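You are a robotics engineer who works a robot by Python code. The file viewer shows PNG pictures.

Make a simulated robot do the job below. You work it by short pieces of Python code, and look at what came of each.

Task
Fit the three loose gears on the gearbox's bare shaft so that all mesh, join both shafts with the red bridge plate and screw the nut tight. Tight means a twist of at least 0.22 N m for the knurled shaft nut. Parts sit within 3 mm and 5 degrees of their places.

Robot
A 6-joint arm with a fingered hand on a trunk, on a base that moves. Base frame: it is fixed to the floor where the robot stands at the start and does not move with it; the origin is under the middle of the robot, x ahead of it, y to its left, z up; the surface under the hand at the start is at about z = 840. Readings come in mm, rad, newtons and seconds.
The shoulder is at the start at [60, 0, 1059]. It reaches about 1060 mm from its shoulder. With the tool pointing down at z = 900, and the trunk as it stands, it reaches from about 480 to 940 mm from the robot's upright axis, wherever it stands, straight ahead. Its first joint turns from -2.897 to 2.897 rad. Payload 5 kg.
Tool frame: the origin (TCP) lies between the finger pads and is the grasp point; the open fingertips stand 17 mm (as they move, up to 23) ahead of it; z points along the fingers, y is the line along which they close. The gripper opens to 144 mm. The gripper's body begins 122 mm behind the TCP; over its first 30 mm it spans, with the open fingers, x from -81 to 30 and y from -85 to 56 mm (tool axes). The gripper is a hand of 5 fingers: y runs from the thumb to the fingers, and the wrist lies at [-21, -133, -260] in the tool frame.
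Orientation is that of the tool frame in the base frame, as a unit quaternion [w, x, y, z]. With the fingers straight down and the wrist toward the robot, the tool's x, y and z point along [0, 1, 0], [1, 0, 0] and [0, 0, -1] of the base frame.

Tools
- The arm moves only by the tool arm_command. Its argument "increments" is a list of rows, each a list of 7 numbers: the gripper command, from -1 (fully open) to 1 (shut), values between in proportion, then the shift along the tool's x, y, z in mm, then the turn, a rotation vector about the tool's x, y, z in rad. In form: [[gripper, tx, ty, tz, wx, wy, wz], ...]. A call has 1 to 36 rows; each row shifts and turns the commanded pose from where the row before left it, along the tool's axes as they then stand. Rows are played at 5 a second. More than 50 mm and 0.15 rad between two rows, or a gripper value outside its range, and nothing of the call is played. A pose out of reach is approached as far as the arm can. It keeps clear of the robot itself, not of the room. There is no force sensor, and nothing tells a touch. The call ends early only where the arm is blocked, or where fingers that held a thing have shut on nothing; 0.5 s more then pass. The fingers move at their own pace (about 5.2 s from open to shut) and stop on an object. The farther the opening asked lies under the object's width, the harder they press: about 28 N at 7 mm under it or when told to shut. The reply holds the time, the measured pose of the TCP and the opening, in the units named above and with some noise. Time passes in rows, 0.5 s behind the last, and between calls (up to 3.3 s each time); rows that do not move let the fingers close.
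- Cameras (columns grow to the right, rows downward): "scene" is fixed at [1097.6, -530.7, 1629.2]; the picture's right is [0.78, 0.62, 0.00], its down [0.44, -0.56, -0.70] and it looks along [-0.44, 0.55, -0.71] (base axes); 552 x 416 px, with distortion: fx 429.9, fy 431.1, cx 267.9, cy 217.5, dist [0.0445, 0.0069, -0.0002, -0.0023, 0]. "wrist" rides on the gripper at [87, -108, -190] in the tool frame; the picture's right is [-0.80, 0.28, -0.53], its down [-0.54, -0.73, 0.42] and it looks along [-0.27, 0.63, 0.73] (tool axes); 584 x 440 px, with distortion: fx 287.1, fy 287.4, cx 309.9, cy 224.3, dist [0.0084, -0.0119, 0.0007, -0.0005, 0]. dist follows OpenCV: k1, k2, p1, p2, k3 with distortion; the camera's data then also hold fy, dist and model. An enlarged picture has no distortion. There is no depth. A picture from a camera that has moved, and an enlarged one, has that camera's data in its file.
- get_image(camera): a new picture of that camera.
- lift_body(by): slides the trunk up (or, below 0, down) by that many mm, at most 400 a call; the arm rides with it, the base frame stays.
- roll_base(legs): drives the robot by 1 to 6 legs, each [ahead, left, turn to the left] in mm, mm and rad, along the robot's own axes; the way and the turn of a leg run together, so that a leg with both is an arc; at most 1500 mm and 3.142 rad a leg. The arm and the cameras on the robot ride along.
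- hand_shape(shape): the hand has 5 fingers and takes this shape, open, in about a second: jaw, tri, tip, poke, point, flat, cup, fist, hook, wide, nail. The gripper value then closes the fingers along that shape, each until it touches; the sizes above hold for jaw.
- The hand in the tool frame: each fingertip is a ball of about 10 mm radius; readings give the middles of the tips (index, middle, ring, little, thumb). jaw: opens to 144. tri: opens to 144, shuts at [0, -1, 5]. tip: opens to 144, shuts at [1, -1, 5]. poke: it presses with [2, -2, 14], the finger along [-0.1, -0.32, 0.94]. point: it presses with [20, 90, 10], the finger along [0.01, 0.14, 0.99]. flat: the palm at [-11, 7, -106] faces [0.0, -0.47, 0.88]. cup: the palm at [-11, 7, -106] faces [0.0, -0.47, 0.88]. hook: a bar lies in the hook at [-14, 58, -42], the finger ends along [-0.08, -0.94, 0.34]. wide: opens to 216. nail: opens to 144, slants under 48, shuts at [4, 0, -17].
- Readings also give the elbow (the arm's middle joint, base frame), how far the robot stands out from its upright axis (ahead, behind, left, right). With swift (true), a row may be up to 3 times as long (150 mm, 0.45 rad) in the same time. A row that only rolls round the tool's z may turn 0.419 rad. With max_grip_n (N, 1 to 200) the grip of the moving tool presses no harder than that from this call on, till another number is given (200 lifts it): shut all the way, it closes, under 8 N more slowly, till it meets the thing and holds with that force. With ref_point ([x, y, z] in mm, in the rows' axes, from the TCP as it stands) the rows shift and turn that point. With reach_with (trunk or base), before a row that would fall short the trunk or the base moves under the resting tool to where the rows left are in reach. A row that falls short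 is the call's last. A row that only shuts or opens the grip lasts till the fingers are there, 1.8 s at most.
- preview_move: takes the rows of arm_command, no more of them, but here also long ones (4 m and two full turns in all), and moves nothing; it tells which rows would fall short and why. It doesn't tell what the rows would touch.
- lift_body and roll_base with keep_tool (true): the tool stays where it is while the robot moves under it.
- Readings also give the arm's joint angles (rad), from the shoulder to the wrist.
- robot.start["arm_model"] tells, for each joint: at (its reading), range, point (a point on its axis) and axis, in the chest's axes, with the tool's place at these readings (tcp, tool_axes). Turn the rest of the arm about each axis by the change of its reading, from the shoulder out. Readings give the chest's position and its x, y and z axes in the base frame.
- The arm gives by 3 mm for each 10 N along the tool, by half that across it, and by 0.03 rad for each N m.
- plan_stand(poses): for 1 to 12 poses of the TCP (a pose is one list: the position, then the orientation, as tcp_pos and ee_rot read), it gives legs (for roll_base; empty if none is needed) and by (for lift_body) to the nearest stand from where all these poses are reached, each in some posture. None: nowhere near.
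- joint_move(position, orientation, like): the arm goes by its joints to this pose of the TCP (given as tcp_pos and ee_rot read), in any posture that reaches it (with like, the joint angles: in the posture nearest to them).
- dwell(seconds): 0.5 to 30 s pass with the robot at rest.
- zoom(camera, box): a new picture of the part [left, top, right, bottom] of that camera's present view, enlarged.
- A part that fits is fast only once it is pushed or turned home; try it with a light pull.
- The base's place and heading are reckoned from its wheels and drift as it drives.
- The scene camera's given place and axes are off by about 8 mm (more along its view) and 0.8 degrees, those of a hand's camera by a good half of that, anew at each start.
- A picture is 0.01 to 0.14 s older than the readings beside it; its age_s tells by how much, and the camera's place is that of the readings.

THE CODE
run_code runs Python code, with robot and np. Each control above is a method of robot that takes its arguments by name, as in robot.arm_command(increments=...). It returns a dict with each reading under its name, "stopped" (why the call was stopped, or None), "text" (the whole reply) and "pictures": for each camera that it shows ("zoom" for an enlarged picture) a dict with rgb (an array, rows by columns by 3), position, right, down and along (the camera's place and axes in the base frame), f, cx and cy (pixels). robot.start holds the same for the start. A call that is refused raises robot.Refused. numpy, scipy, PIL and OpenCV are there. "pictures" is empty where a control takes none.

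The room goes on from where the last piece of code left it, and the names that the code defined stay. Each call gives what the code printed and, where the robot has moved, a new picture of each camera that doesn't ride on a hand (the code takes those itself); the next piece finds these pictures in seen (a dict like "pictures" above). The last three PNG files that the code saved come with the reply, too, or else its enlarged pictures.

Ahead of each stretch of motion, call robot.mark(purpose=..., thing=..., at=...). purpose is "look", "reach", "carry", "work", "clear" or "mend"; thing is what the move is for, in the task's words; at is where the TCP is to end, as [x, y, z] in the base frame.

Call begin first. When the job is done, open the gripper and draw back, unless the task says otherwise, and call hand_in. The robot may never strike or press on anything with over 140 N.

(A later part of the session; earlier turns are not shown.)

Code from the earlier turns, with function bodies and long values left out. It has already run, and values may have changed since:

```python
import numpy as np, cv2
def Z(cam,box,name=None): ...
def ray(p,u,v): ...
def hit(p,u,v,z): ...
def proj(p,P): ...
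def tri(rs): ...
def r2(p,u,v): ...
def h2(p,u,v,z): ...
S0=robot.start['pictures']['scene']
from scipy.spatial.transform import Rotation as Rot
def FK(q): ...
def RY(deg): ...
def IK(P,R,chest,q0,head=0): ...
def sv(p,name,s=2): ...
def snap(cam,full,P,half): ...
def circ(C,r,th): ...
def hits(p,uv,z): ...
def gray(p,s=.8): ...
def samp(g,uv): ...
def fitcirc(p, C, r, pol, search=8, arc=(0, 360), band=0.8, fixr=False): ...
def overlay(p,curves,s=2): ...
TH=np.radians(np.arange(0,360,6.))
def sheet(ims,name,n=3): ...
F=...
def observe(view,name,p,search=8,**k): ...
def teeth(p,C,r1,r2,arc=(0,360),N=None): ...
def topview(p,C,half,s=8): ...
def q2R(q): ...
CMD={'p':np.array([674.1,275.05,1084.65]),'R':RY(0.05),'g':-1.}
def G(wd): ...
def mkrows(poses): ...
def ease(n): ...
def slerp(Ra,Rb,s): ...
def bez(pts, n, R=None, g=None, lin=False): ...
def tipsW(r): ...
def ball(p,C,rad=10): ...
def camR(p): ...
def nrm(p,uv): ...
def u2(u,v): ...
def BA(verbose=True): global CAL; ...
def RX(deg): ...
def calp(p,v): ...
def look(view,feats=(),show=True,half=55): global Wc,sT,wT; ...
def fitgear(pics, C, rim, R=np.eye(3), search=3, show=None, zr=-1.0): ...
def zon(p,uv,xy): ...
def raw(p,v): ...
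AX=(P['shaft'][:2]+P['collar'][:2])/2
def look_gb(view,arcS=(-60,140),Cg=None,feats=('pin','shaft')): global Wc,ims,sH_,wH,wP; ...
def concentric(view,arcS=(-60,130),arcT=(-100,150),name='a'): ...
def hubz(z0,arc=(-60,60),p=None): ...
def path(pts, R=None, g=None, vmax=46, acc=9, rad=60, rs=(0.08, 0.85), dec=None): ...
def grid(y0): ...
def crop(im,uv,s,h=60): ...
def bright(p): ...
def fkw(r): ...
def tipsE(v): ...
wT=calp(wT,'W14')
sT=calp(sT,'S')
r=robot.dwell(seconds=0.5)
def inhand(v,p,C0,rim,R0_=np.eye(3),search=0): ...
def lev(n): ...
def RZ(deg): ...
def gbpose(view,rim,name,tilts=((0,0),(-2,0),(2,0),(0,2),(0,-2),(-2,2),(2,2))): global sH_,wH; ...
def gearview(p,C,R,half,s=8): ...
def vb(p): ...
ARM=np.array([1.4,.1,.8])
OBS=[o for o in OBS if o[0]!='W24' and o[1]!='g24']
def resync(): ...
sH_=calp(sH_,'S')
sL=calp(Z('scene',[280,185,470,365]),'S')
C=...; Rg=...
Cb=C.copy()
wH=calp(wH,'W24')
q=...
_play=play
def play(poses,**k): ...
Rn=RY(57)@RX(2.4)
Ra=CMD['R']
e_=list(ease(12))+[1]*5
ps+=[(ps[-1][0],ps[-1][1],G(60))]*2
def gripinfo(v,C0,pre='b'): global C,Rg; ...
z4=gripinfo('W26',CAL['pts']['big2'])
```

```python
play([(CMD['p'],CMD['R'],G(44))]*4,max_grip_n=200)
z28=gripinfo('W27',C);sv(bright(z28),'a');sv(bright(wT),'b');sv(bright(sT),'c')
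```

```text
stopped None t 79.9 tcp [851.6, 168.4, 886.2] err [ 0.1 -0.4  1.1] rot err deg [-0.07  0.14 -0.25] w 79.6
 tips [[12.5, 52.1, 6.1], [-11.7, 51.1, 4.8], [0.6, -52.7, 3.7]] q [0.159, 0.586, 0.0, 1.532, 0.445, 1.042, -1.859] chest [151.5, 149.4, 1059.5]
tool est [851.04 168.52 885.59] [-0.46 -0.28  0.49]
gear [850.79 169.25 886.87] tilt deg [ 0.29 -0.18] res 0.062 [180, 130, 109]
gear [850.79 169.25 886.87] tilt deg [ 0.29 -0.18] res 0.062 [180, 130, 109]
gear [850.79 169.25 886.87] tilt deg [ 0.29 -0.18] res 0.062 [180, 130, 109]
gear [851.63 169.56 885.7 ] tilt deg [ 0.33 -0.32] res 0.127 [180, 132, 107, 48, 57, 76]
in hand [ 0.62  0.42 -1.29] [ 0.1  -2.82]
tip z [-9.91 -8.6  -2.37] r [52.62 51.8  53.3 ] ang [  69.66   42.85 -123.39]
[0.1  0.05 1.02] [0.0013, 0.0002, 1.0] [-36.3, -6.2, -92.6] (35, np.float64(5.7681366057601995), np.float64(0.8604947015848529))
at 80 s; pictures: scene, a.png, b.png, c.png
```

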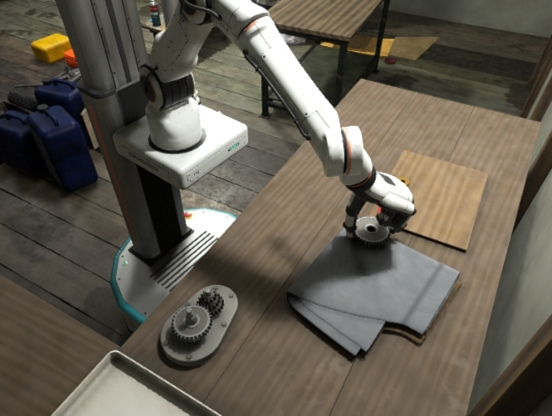

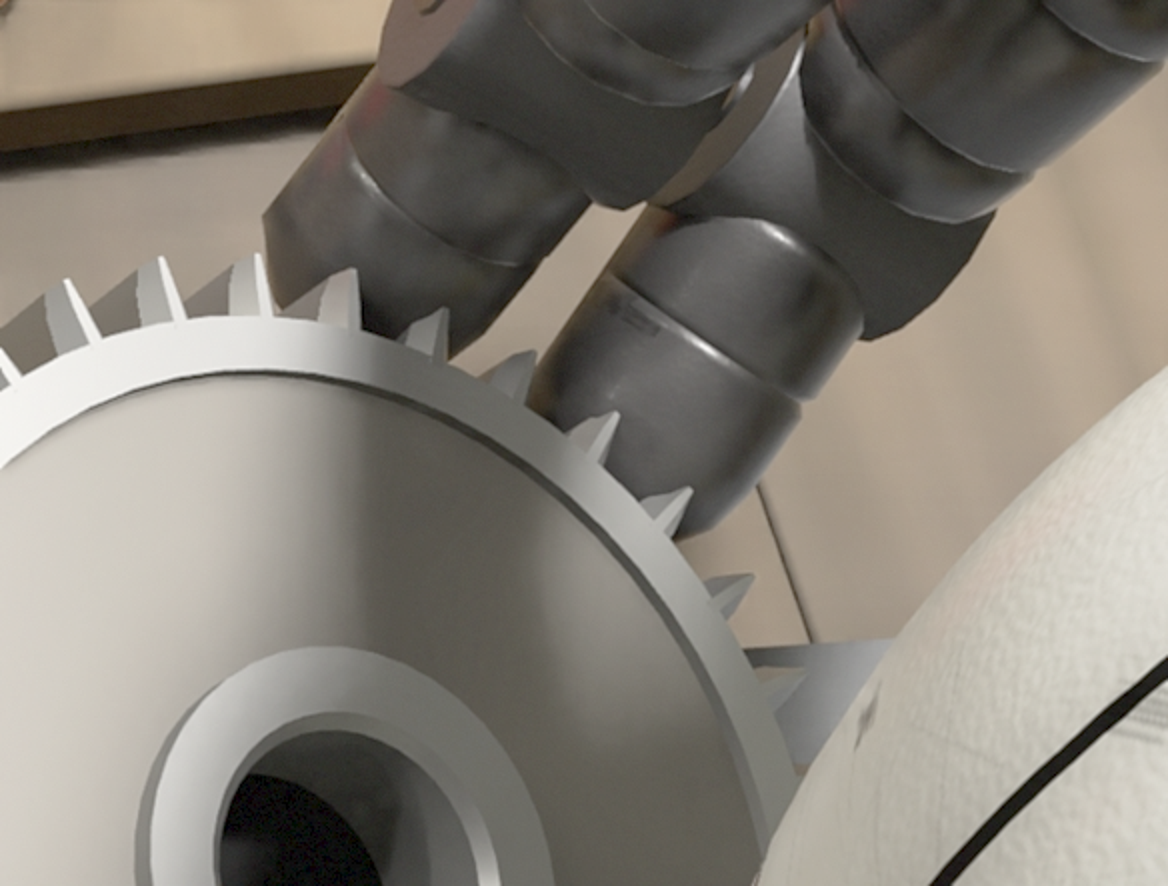

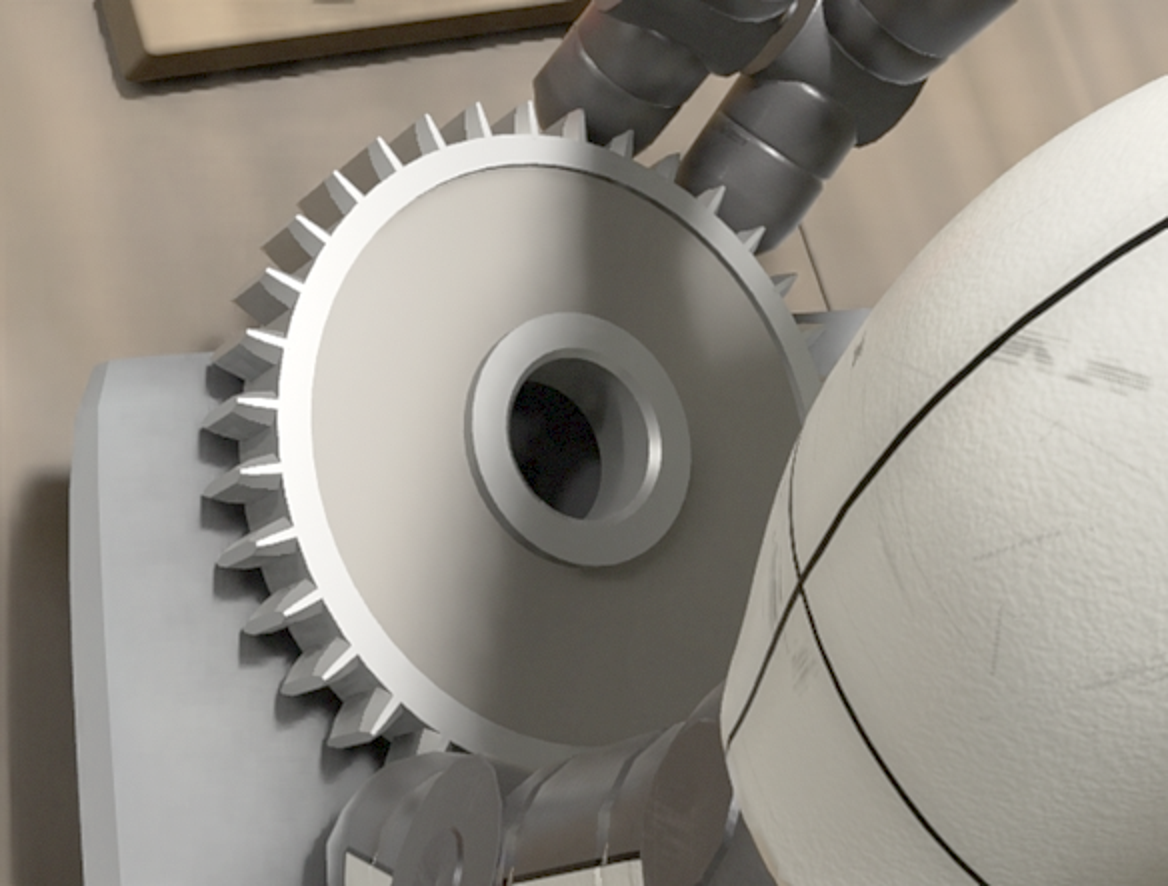

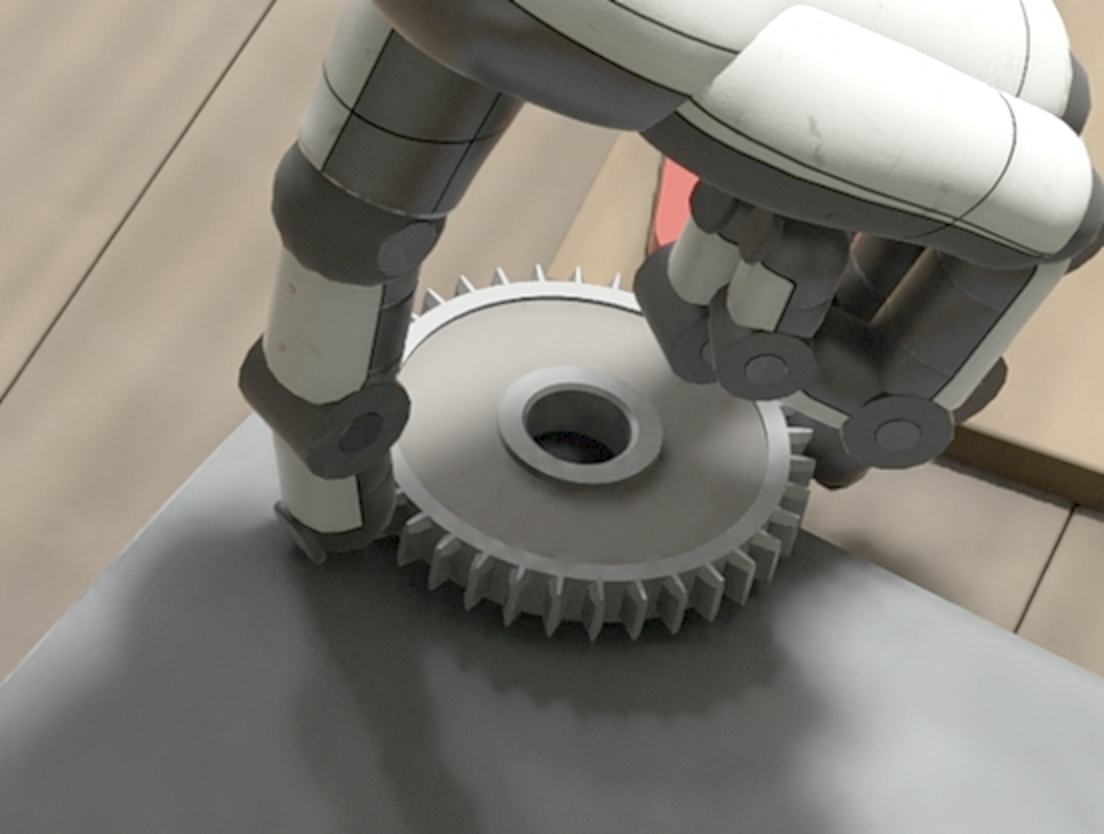

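```python
p0=CMD['p'].copy()
play([(p0+[0,0,z],CMD['R'],CMD['g']) for z in (1.5,3.5,5.5,7)])
z=gripinfo('W28',C+[0,0,3]);sv(bright(z),'a');sv(bright(wT),'b');sv(bright(sT),'c')
```

```text
stopped None t 81.2 tcp [852.9, 167.9, 891.2] err [ 1.4 -0.9 -0.9] rot err deg [ 0.01  0.   -0.14] w 79.7
 tips [[12.5, 52.1, 6.1], [-13.0, 51.0, 5.3], [-0.4, -52.6, 3.5]] q [0.161, 0.578, 0.0, 1.531, 0.442, 1.052, -1.859] chest [152.3, 148.4, 1059.6]
tool est [851.94 168.38 891.4 ] [ 0.44 -0.42 -0.7 ]
gear [852.02 169.06 891.97] tilt deg [-0.09 -0.43] res 0.09 [180, 143, 110]
gear [852.02 169.06 891.98] tilt deg [-0.08 -0.43] res 0.091 [180, 143, 110]
gear [852.02 169.06 891.98] tilt deg [-0.08 -0.43] res 0.091 [180, 143, 110]
gear [852.77 169.31 890.97] tilt deg [ 0.4  -0.43] res 0.115 [180, 146, 107, 102, 110, 99]
in hand [ 0.31  0.59 -0.6 ] [ 0.34 -2.67]
tip z [-9.02 -8.32 -1.62] r [52.59 51.81 53.33] ang [  70.23   41.93 -122.49]
[ 0.52 -1.14 -0.53] [0.0017, 0.0003, 1.0] [-36.3, -6.2, -92.6] (35, np.float64(6.134517819245487), np.float64(0.8526059086178405))
at 81 s; pictures: scene, a.png, b.png, c.png
```

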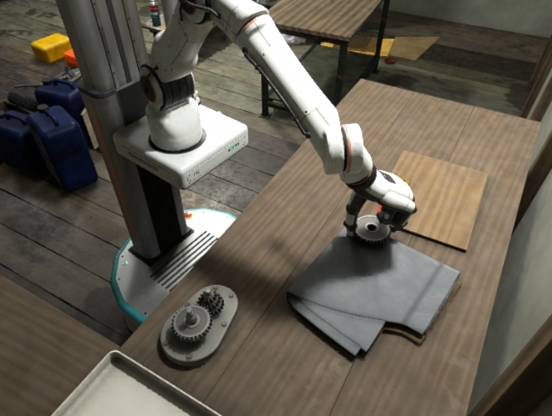

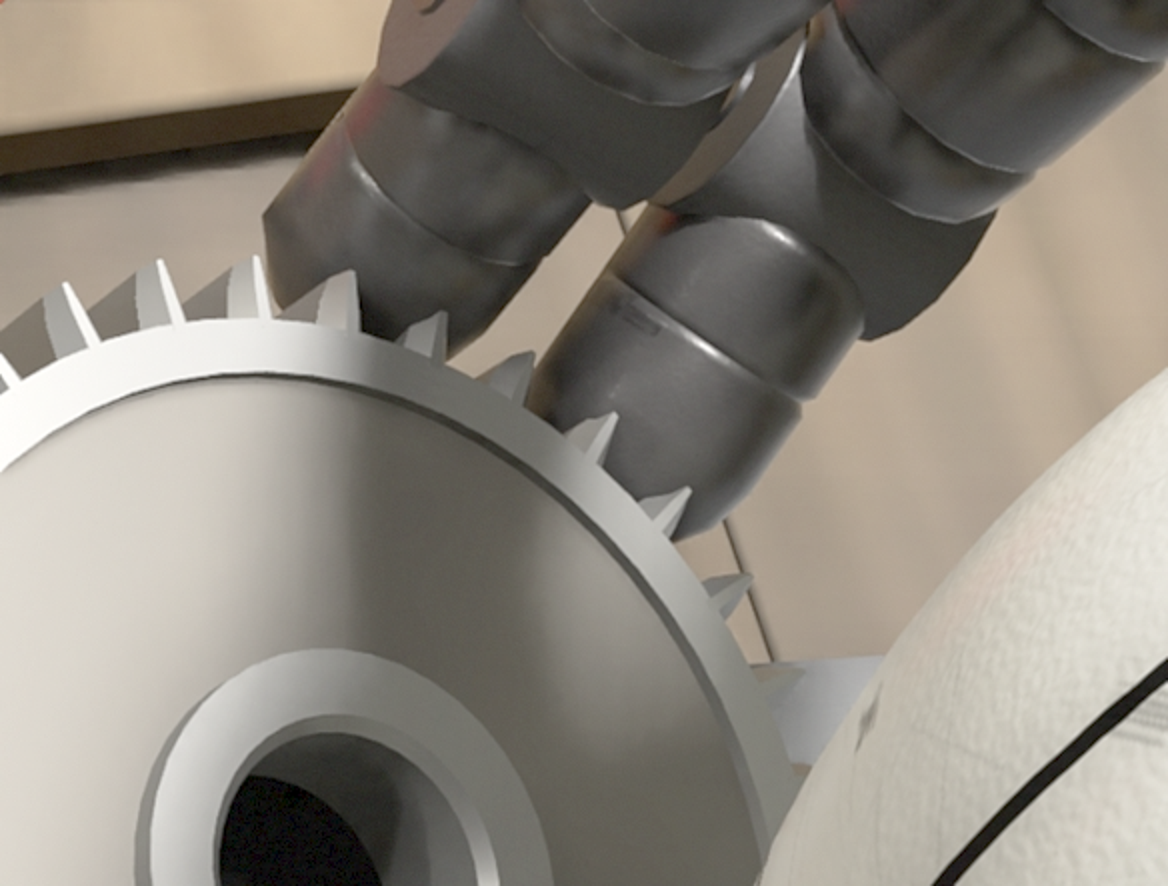

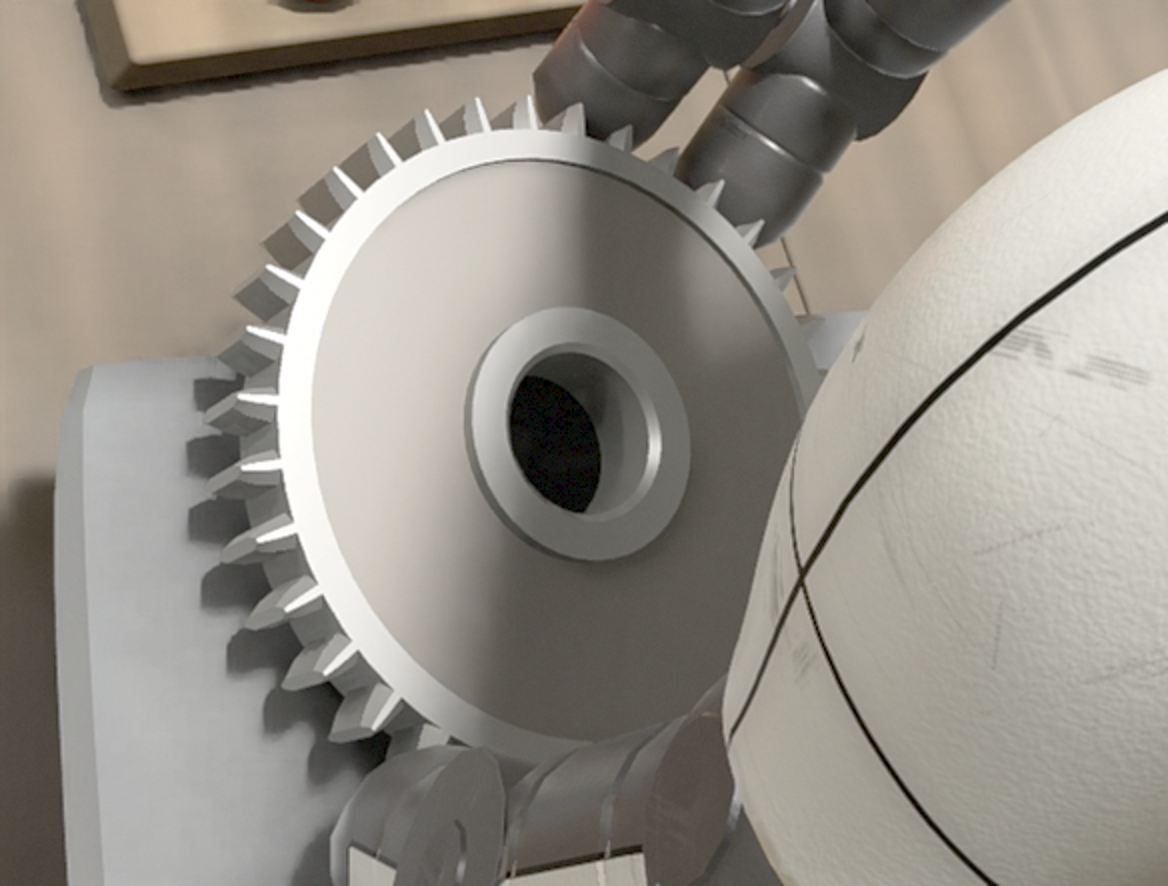

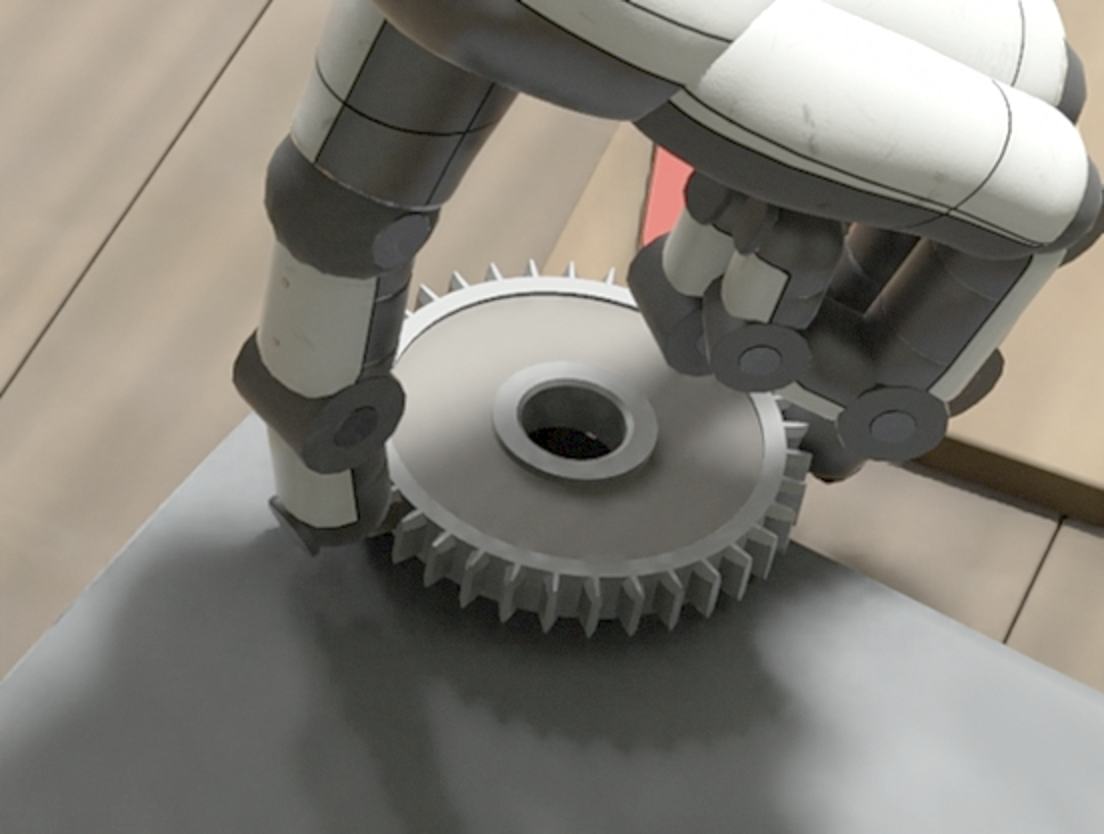

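```python
robot.mark(purpose='carry',thing='large gear onto the bare shaft',at=[699,-270.5,908])
z28l=z;T_,R_=CAL['tool']['W28'];hC=R_.T@(C-T_)
Rfin=RZ(-56.85)@Rot.from_rotvec(np.radians([-.1,.3,0])).as_matrix()@CMD['R']
ps=path([CMD['p']+[0,0,12],[812,-50,918]],Rfin,vmax=22,acc=3,dec=3,rad=[(12,30)],rs=(0.03,1))
ps=[(p[0],slerp(CMD['R'],Rfin,u),p[2]) for p,u in zip(ps,ease(len(ps)))]
print(len(ps),robot.preview_move(increments=mkrows(ps))['text'])
play(ps)
z=gripinfo('W29',np.array(r['tcp_pos'])+CMD['R']@hC);sv(bright(z),'a');sv(bright(wT),'b');sv(bright(sT),'c')
```

```text
18 every row is in reach
fingertips at the last pose, as now bent (base frame): [[864.0, -37.0, 909.0], [863.0, -63.0, 910.0], [811.0, -86.0, 1011.0], [809.0, -103.0, 1018.0], [761.0, -50.0, 916.0]]
stopped None t 85.1 tcp [812.6, -51.5, 919.4] err [ 0.6 -1.5  1.4] rot err deg [ 0.13 -0.05  0.  ] w 79.6
 tips [[12.5, 52.1, 6.1], [-13.0, 51.0, 5.3], [-0.4, -52.6, 3.5]] q [0.436, 0.367, 0.0, 1.78, 0.386, 0.578, -0.99] chest [151.3, 149.7, 1059.1]
tool est [812.17 -51.   918.5 ] [ 0.17 -1.    0.5 ]
gear [813.25 -50.99 918.26] tilt deg [ 0.04 -0.56] res 0.088 [180, 137, 100]
gear [813.25 -50.99 918.26] tilt deg [ 0.04 -0.56] res 0.087 [180, 137, 100]
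gear [813.25 -50.99 918.26] tilt deg [ 0.04 -0.56] res 0.087 [180, 137, 100]
gear [813.21 -50.9  918.43] tilt deg [ 0.21 -0.56] res 0.109 [180, 139, 103, 7, 79, 84]
in hand [0.01 1.09 0.2 ] [ 0.41 -3.06]
tip z [-8.53 -7.86 -0.43] r [52.15 51.23 53.79] ang [  13.86  -14.71 -179.63]
[0.45 0.29 0.19] [0.0014, -0.0003, 1.0] [-36.3, -6.2, -92.6] (35, np.float64(0.6013235051207236), np.float64(0.4465242237295131))
at 85 s; pictures: scene, a.png, b.png, c.png
```

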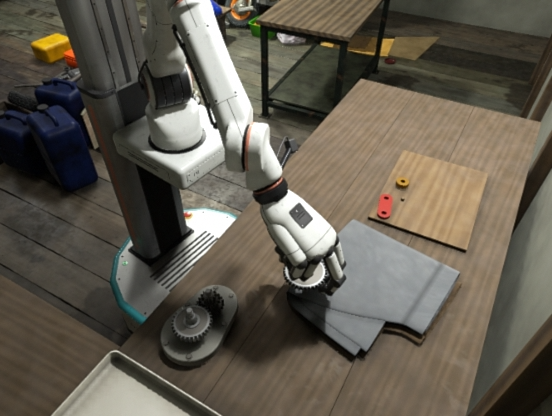

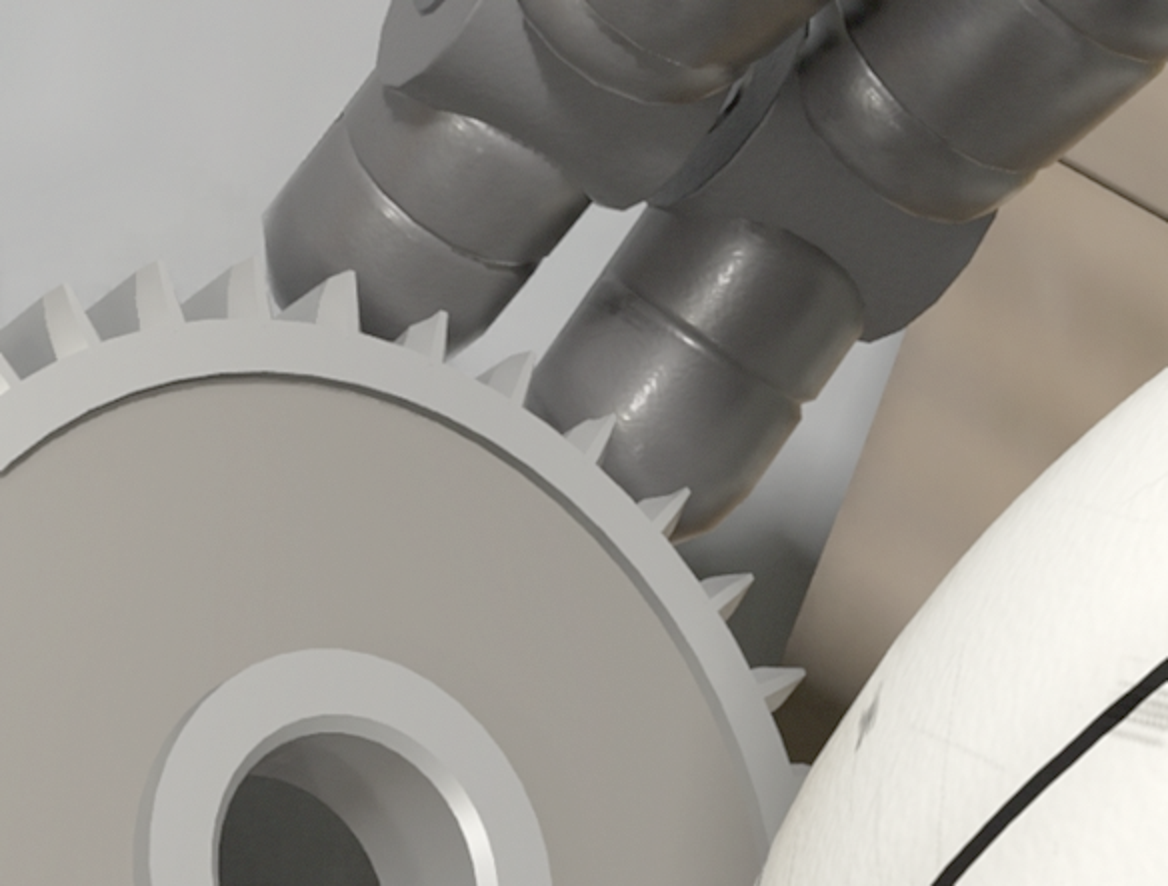

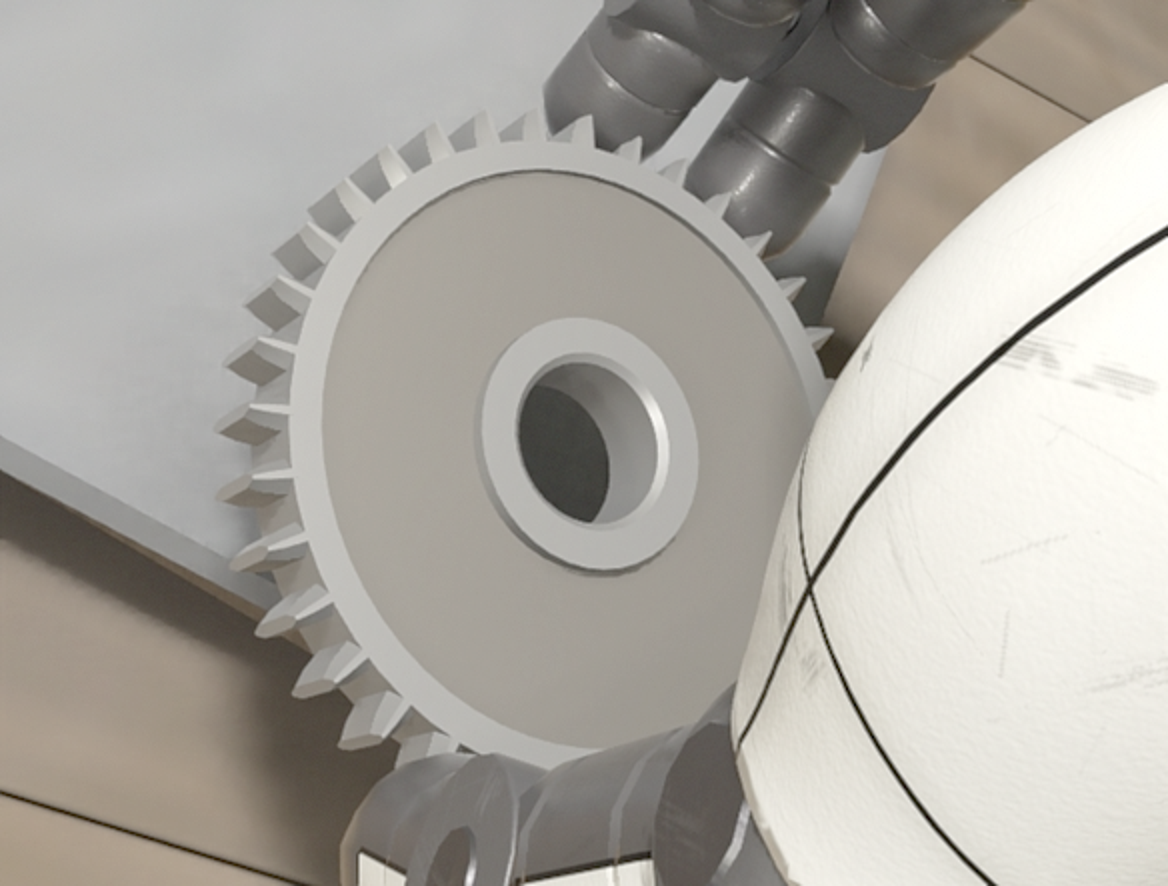

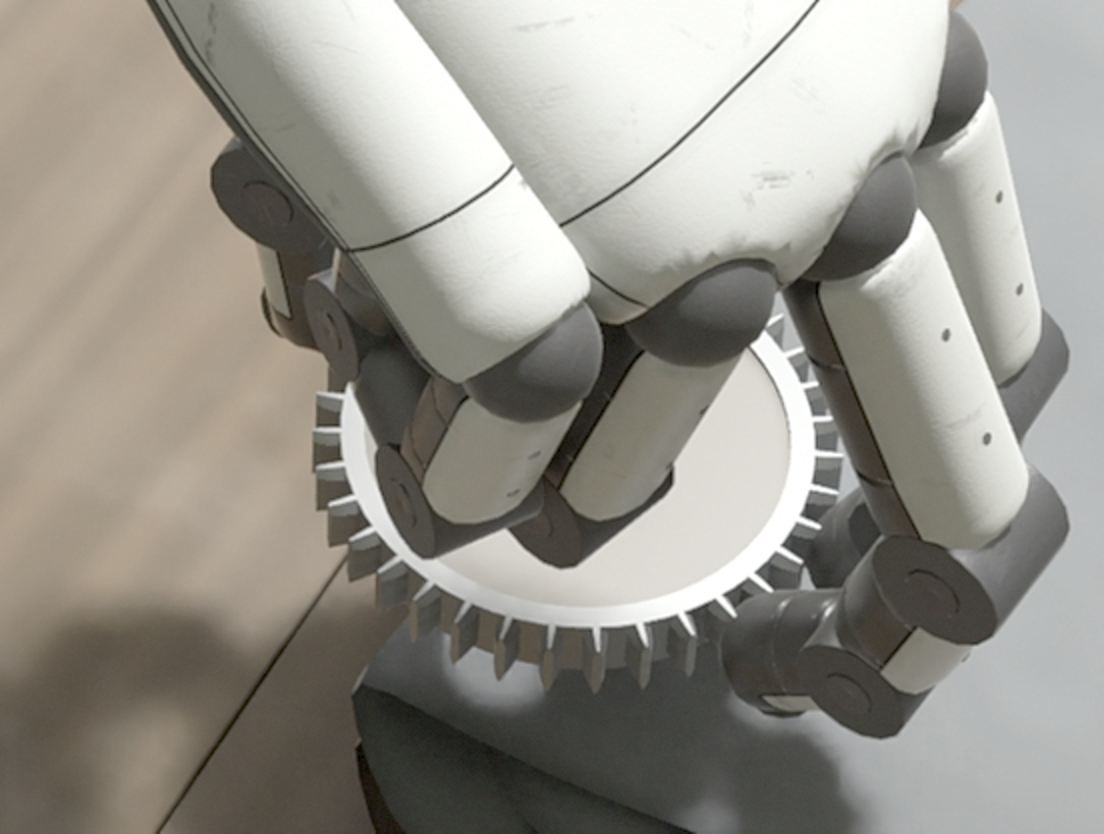

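```python
Rt=Rot.from_rotvec(np.radians([0,.3,0])).as_matrix()@CMD['R']
T=np.r_[AX,929.8]-Rt@[0,1.05,.15]-ARM
ps=path([[775,-125,975],T+[0,0,48],T],Rt,vmax=22,acc=3,dec=3,rad=[(40,40),(50,24)])
print(len(ps),robot.preview_move(increments=mkrows(ps))['text'])
play(ps)
look_gb('W30')
C,Rg,off=gbpose('W30',36.85,'g30')
gearview(wH,C,Rg,48,7).save('a.png')
```

```text
21 every row is in reach
fingertips at the last pose, as now bent (base frame): [[751.0, -257.0, 920.0], [750.0, -283.0, 921.0], [698.0, -306.0, 1021.0], [696.0, -323.0, 1028.0], [647.0, -270.0, 927.0]]
stopped None t 90.3 tcp [699.2, -271.3, 928.8] err [ 0.8  -1.14 -0.4 ] rot err deg [-0.11 -0.11  0.09] w 79.8
 tips [[12.3, 51.7, 5.7], [-11.7, 50.9, 5.4], [1.2, -52.9, 3.3]] q [0.878, 0.468, 0.0, 1.6, 0.422, 0.911, -1.529] chest [150.1, 146.5, 1058.5]
W30 pin [ 692.02 -213.42  920.86] 4.53 0.011
W30 shaft [ 700.38 -270.52  929.81] 5.01 0.028
gear [ 698.86 -269.43  929.18] tilt deg [ 0.38 -0.27] res 0.07 [180, 139, 108]
gear [ 698.86 -269.43  929.18] tilt deg [ 0.38 -0.27] res 0.07 [180, 139, 108]
gear [ 698.86 -269.43  929.18] tilt deg [ 0.38 -0.27] res 0.07 [180, 139, 108]
gear [ 698.86 -269.43  929.18] tilt deg [ 0.38 -0.27] res 0.07 [180, 139, 108]
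gear [ 698.78 -269.35  929.36] tilt deg [ 0.47 -0.22] res 0.071 [180, 140, 108, 15, 23, 20]
gear [ 697.31 -268.64  927.32] tilt deg [1.36 0.18] res 0.15 [17, 21, 19]
offset [-1.76  0.67 -0.36] tool-cmd [ 0.06 -0.43 -0.57]
at 90 s; pictures: scene, b.png, c.png, a.png
```

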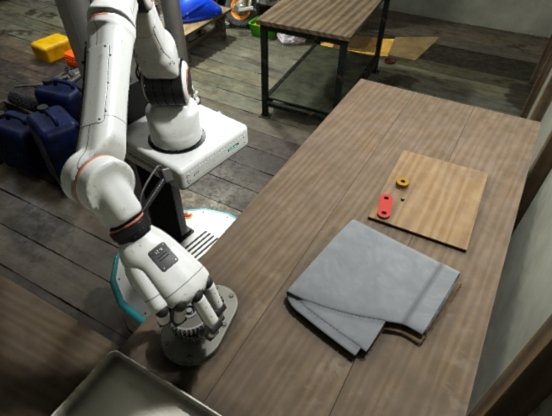

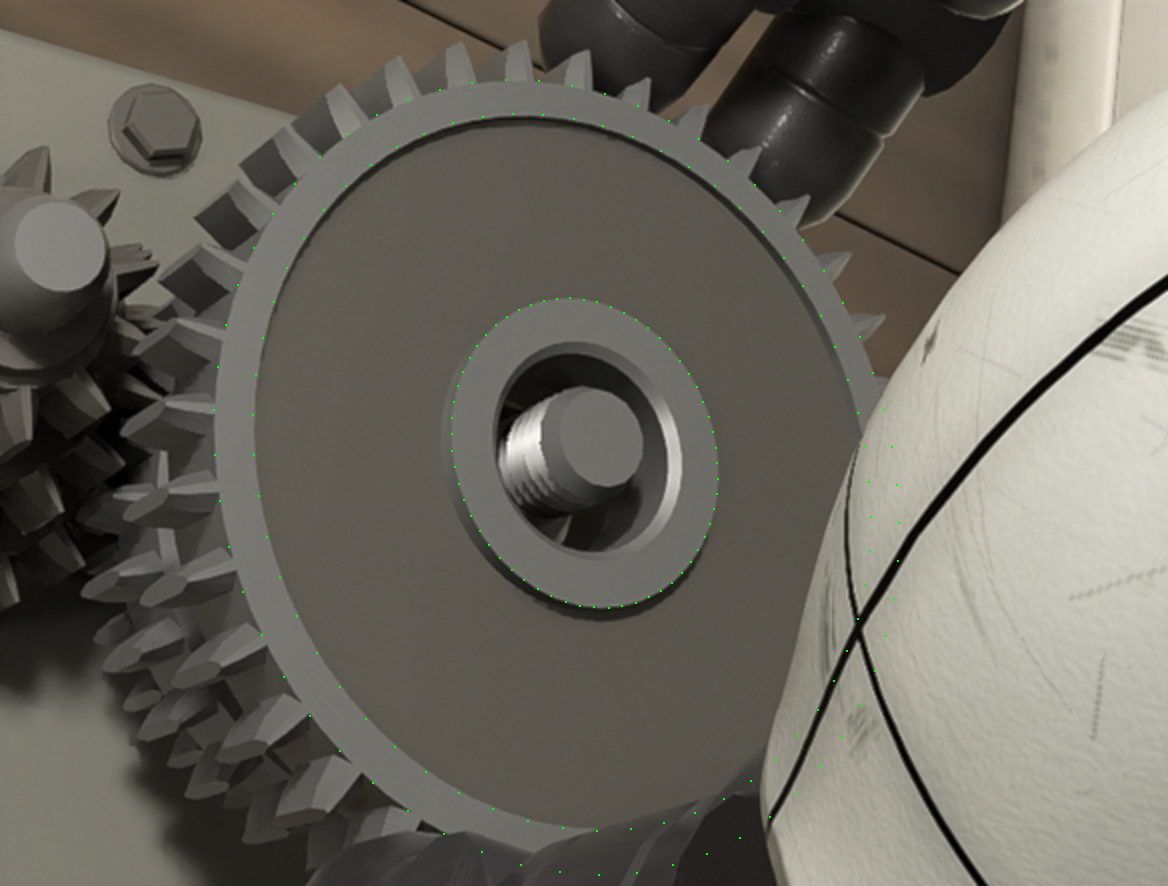

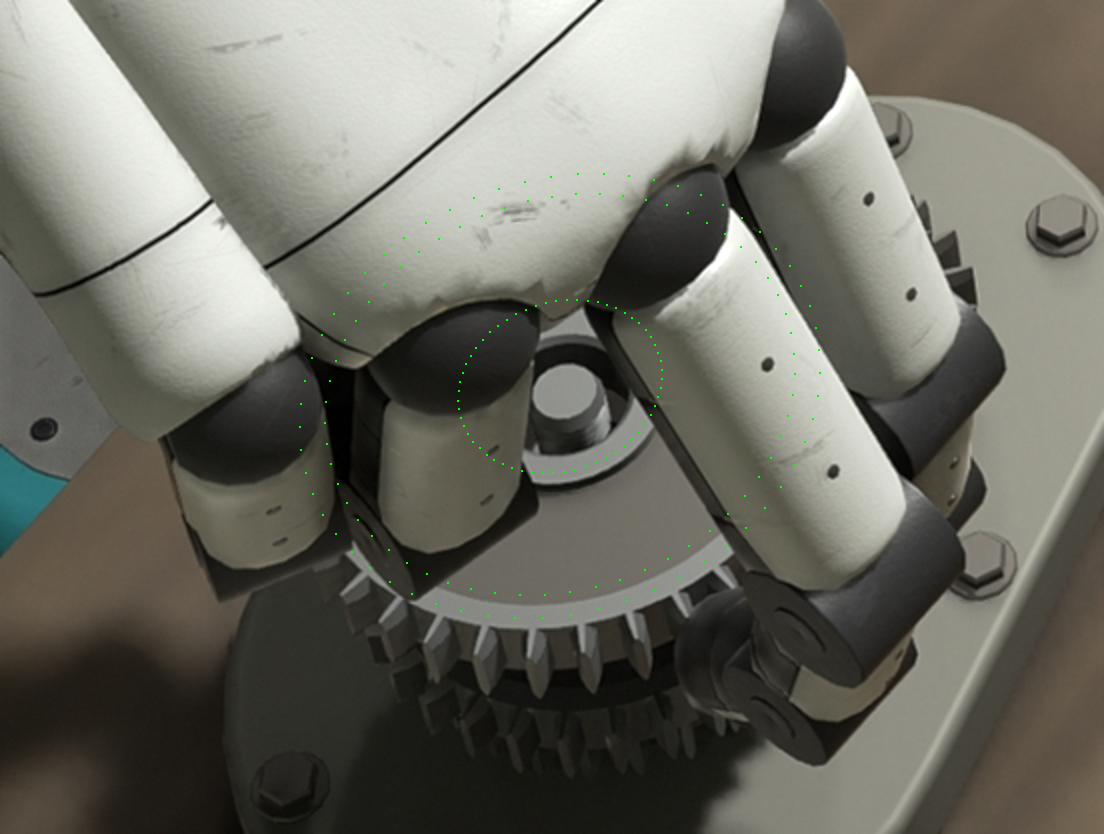

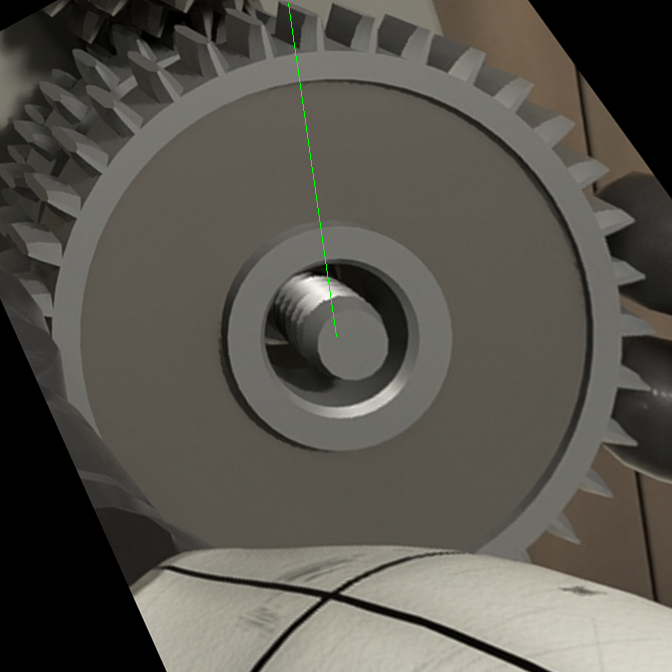

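```python
OBS=[o for o in OBS if not(o[0]=='S' and o[1]=='g30')]
sH_=calp(sH_,'S');wH=calp(wH,'W30');Cw=fitgear([wH],CAL['pts']['g30'],36.85,Rg,0,zr=-.85)[0]
dv=(Cw-wH['position']);dv/=abs(dv[2]);g=np.log(gray(sH_)+20);t=np.radians(np.arange(-65,-25,1.))
sc=[]
for s_ in np.arange(-3,3,.05):
    c=Cw+dv*s_;f=lambda rr,z:samp(g,proj(sH_,c+circ([0,0,z],rr,t)@Rg.T)).mean()
    sc.append((f(37.2,-.85)-f(36.5,-.85)+f(15.7,0)-f(16.4,0)+f(40.4,-.85)-f(41.1,-.85),s_))
s_=max(sc)[1];Cs=Cw+dv*s_;print(s_,Cs-CAL['pts']['shaft'])
Cs2,_=fitgear([wH,sH_],Cs,36.85,Rg,0,zr=-.85)
overlay(sH_,[Cs+circ([0,0,z],x,TH)@Rg.T for x,z in((16.05,0),(11.3,0),(36.85,-.85),(40.75,-.85))]).save('a.png')
off=Cs-CAL['pts']['shaft']
```

```text
gear [ 698.8  -269.43  929.27] tilt deg [ 0.38 -0.27] res 0.07 [180, 140, 108]
1.499999999999984 [-0.88  0.01 -2.02]
gear [ 699.72 -270.02  927.56] tilt deg [ 0.29 -1.04] res 0.104 [179, 135, 102, 51, 53, 60]
at 90 s; pictures: a.png
```

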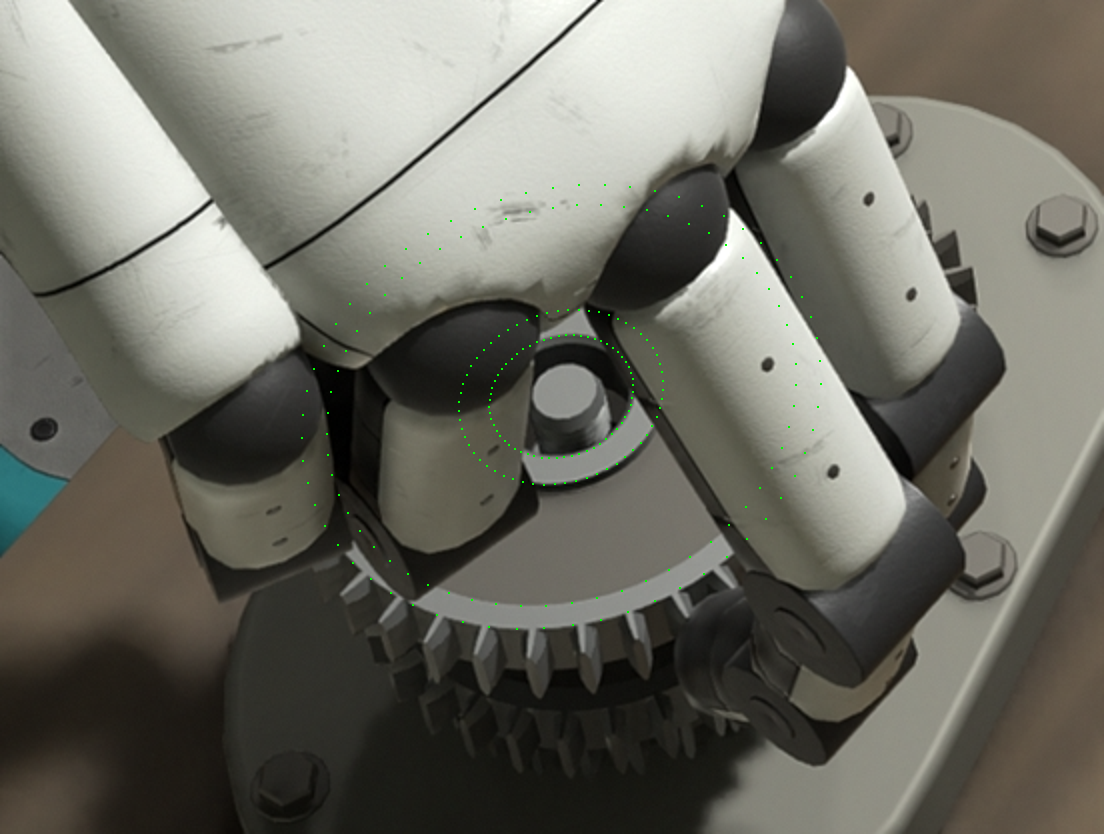

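```python
T=CMD['p']-[off[0],off[1],0];Rn=RZ(-.5)@lev(Rg[:,2])@CMD['R']
play([(T-[0,0,z],Rn,CMD['g']) for z in (.7,2.2,4.2,6.5,9,12,15,17.5,19.2,20)])
look_gb('W31');sv(wH,'a');hubz(908.4,arc=(-70,10)).save('b.png');print(r['chest axes'][2])
```

```text
stopped None t 92.8 tcp [700.3, -269.2, 908.0] err [ 1.02  0.97 -1.2 ] rot err deg [0.09 0.11 0.03] w 79.7
 tips [[12.3, 51.7, 5.7], [-11.7, 50.9, 5.4], [-0.5, -52.7, 4.0]] q [0.871, 0.489, 0.0, 1.618, 0.445, 0.862, -1.529] chest [150.1, 146.5, 1058.5]
hub z (np.float64(909.4654054234966), np.float64(0.1922869418203307)) 0.02837457777150476
[0.001, -0.001, 1.0]
at 93 s; pictures: scene, a.png, b.png
```

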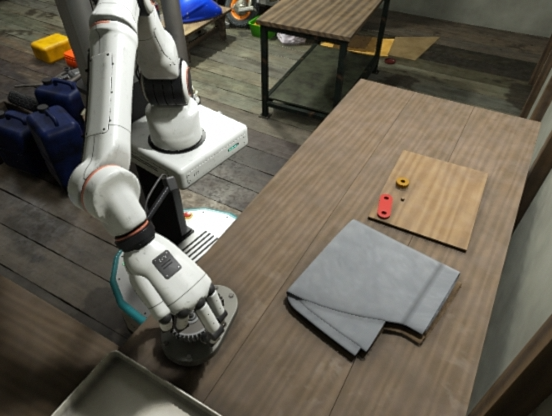

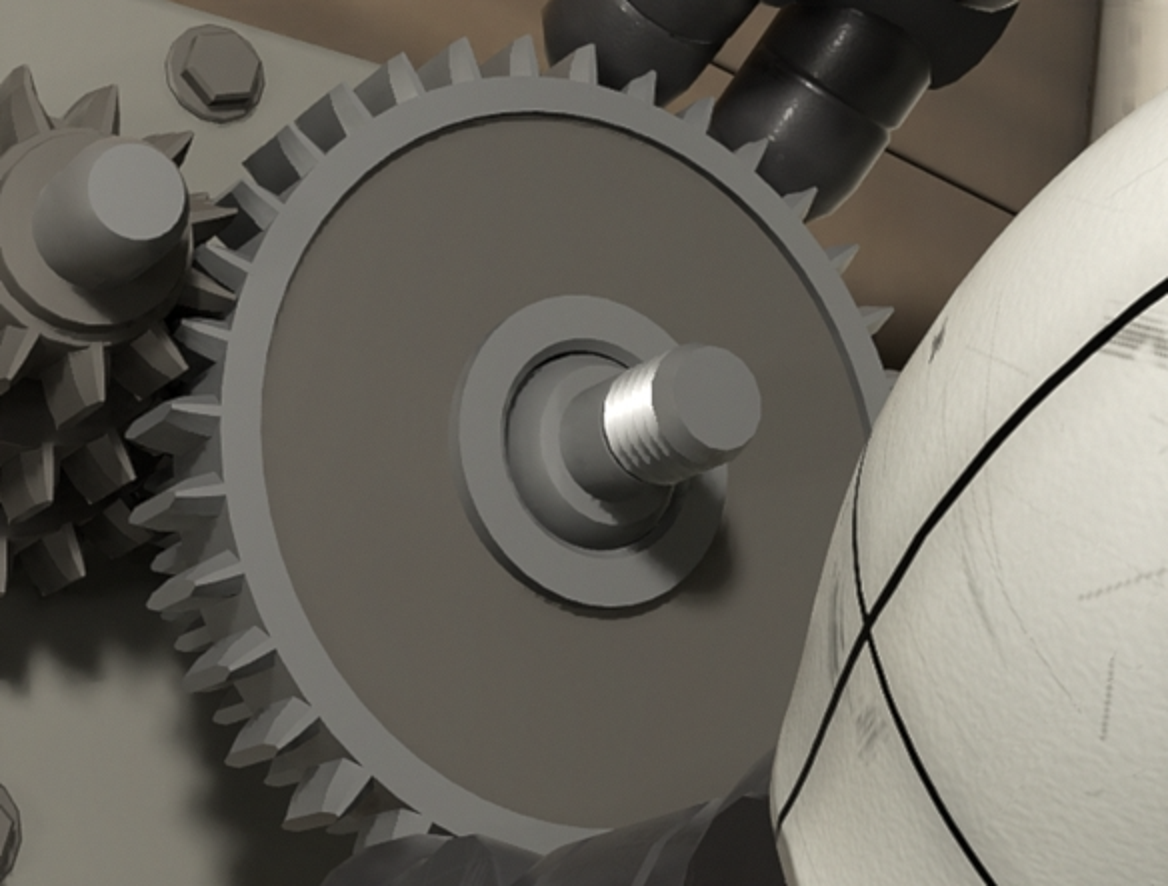

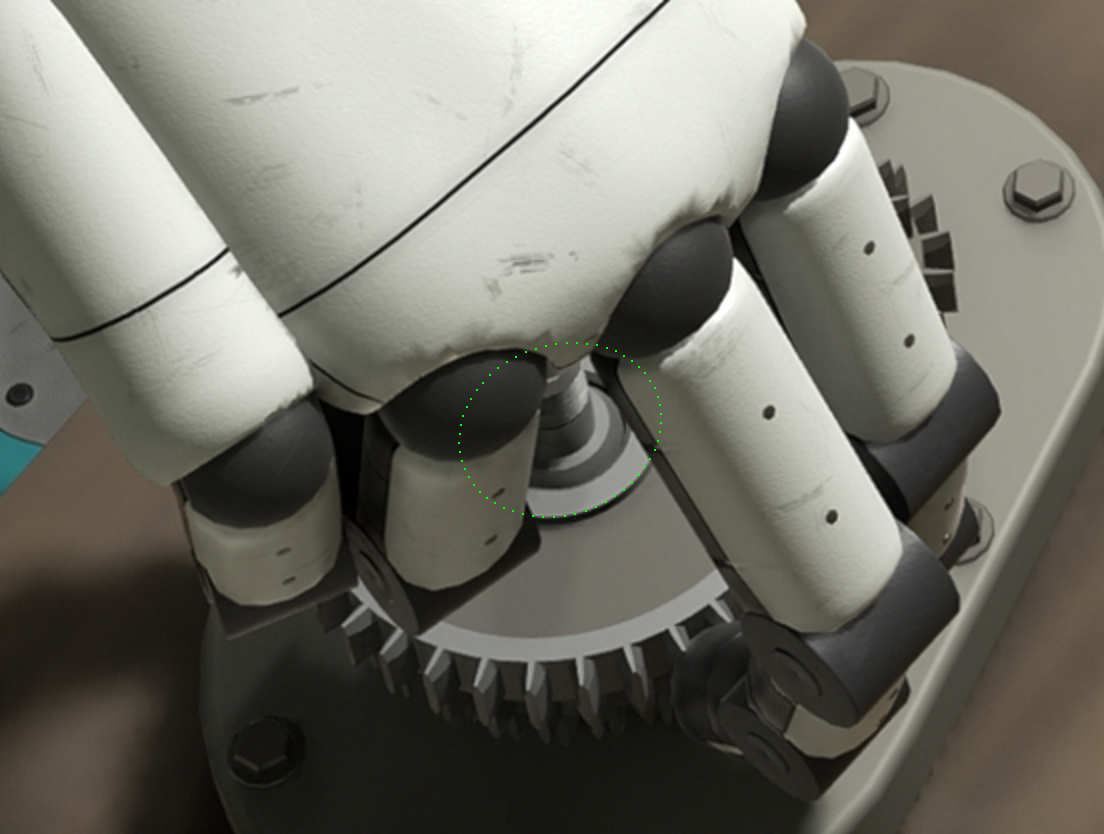

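```python
robot.mark(purpose='clear',thing='large gear',at=list(CMD['p']+[0,0,50]))
p0=CMD['p']-[0,0,.8]
play([(p0,CMD['R'],CMD['g']),(p0,CMD['R'],G(100))]+path([CMD['p']+[0,0,50]],g=G(100)))
BA(False);P=CAL['pts'];PC=(P['h1']+P['h2'])/2;d=P['h1']-P['h2'];yawP=np.degrees(np.arctan2(d[1],d[0]))-90;print(PC,yawP)
Tp=np.r_[PC[:2]-[.3,.2],874]
robot.mark(purpose='reach',thing='red bridge plate',at=[*Tp[:2],868])
ps=path([CMD['p']+[0,0,20],Tp+[0,0,85],Tp],RY(yawP)@RX(-.5),g=G(46),rad=[(20,60),(110,50)],dec=6)
print(len(ps),robot.preview_move(increments=mkrows(ps))['text'])
play(ps)
for n in('h1','h2'):F[n]=(P[n].copy(),6.65,-1)
look('W32',('h1',))
PC=(CAL['pts']['h1']+CAL['pts']['h2'])/2
print(CAL['tool']['W32'][1].T@(PC-CAL['tool']['W32'][0]),r['chest axes'][2]);print(tipsE('W32')-PC)
sG=calp(snap('scene',S0,[699,-255,890],60),'S')
hubz(908.4,arc=(-130,80),p=sG).save('a.png')
overlay(bright(wT),[ball(wT,c) for c in tipsE('W32')]).save('b.png')
overlay(bright(sT),[ball(sT,c) for c in tipsE('W32')]).save('c.png')
```

```text
stopped None t 95.4 tcp [699.6, -269.3, 958.0] err [ 0.32  0.87 -1.2 ] rot err deg [0.09 0.11 0.03] w 100.1
 tips [[12.8, 59.3, 6.2], [-11.4, 59.8, 4.7], [-0.6, -62.3, 4.1]] q [0.871, 0.435, 0.0, 1.571, 0.354, 0.96, -1.47] chest [149.9, 146.7, 1058.5]
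[831.57 287.92 861.63] 21.672635553096384
21 every row is in reach
fingertips at the last pose, as now bent (base frame): [[883.0, 322.0, 868.0], [892.0, 299.0, 869.0], [835.0, 251.0, 952.0], [839.0, 235.0, 962.0], [774.0, 265.0, 869.0]]
stopped None t 100.5 tcp [832.9, 288.2, 874.8] err [1.63 0.48 0.8 ] rot err deg [ 0.07  0.02 -0.32] w 44.5
 tips [[12.6, 31.9, 5.8], [-11.9, 33.4, 5.6], [-0.6, -34.0, 4.0]] q [-0.134, 0.389, 0.0, 1.892, 0.511, 0.302, -0.836] chest [151.6, 150.9, 1059.5]
W32 h1 [822.14 314.03 861.63] 6.71 0.019
tool est [832.12 288.11 874.09] [0.86 0.39 0.09]
[-0.02 -0.72 12.46] [0.0012, 0.0006, 1.0]
[[ 25.74  23.58   6.99]
 [ 36.04   1.3    7.17]
 [-30.86 -12.68   8.13]]
hub z (np.float64(909.3244027940173), np.float64(0.05399655117521998)) 0.041390601639669455
at 101 s; pictures: scene, a.png, b.png, c.png
```

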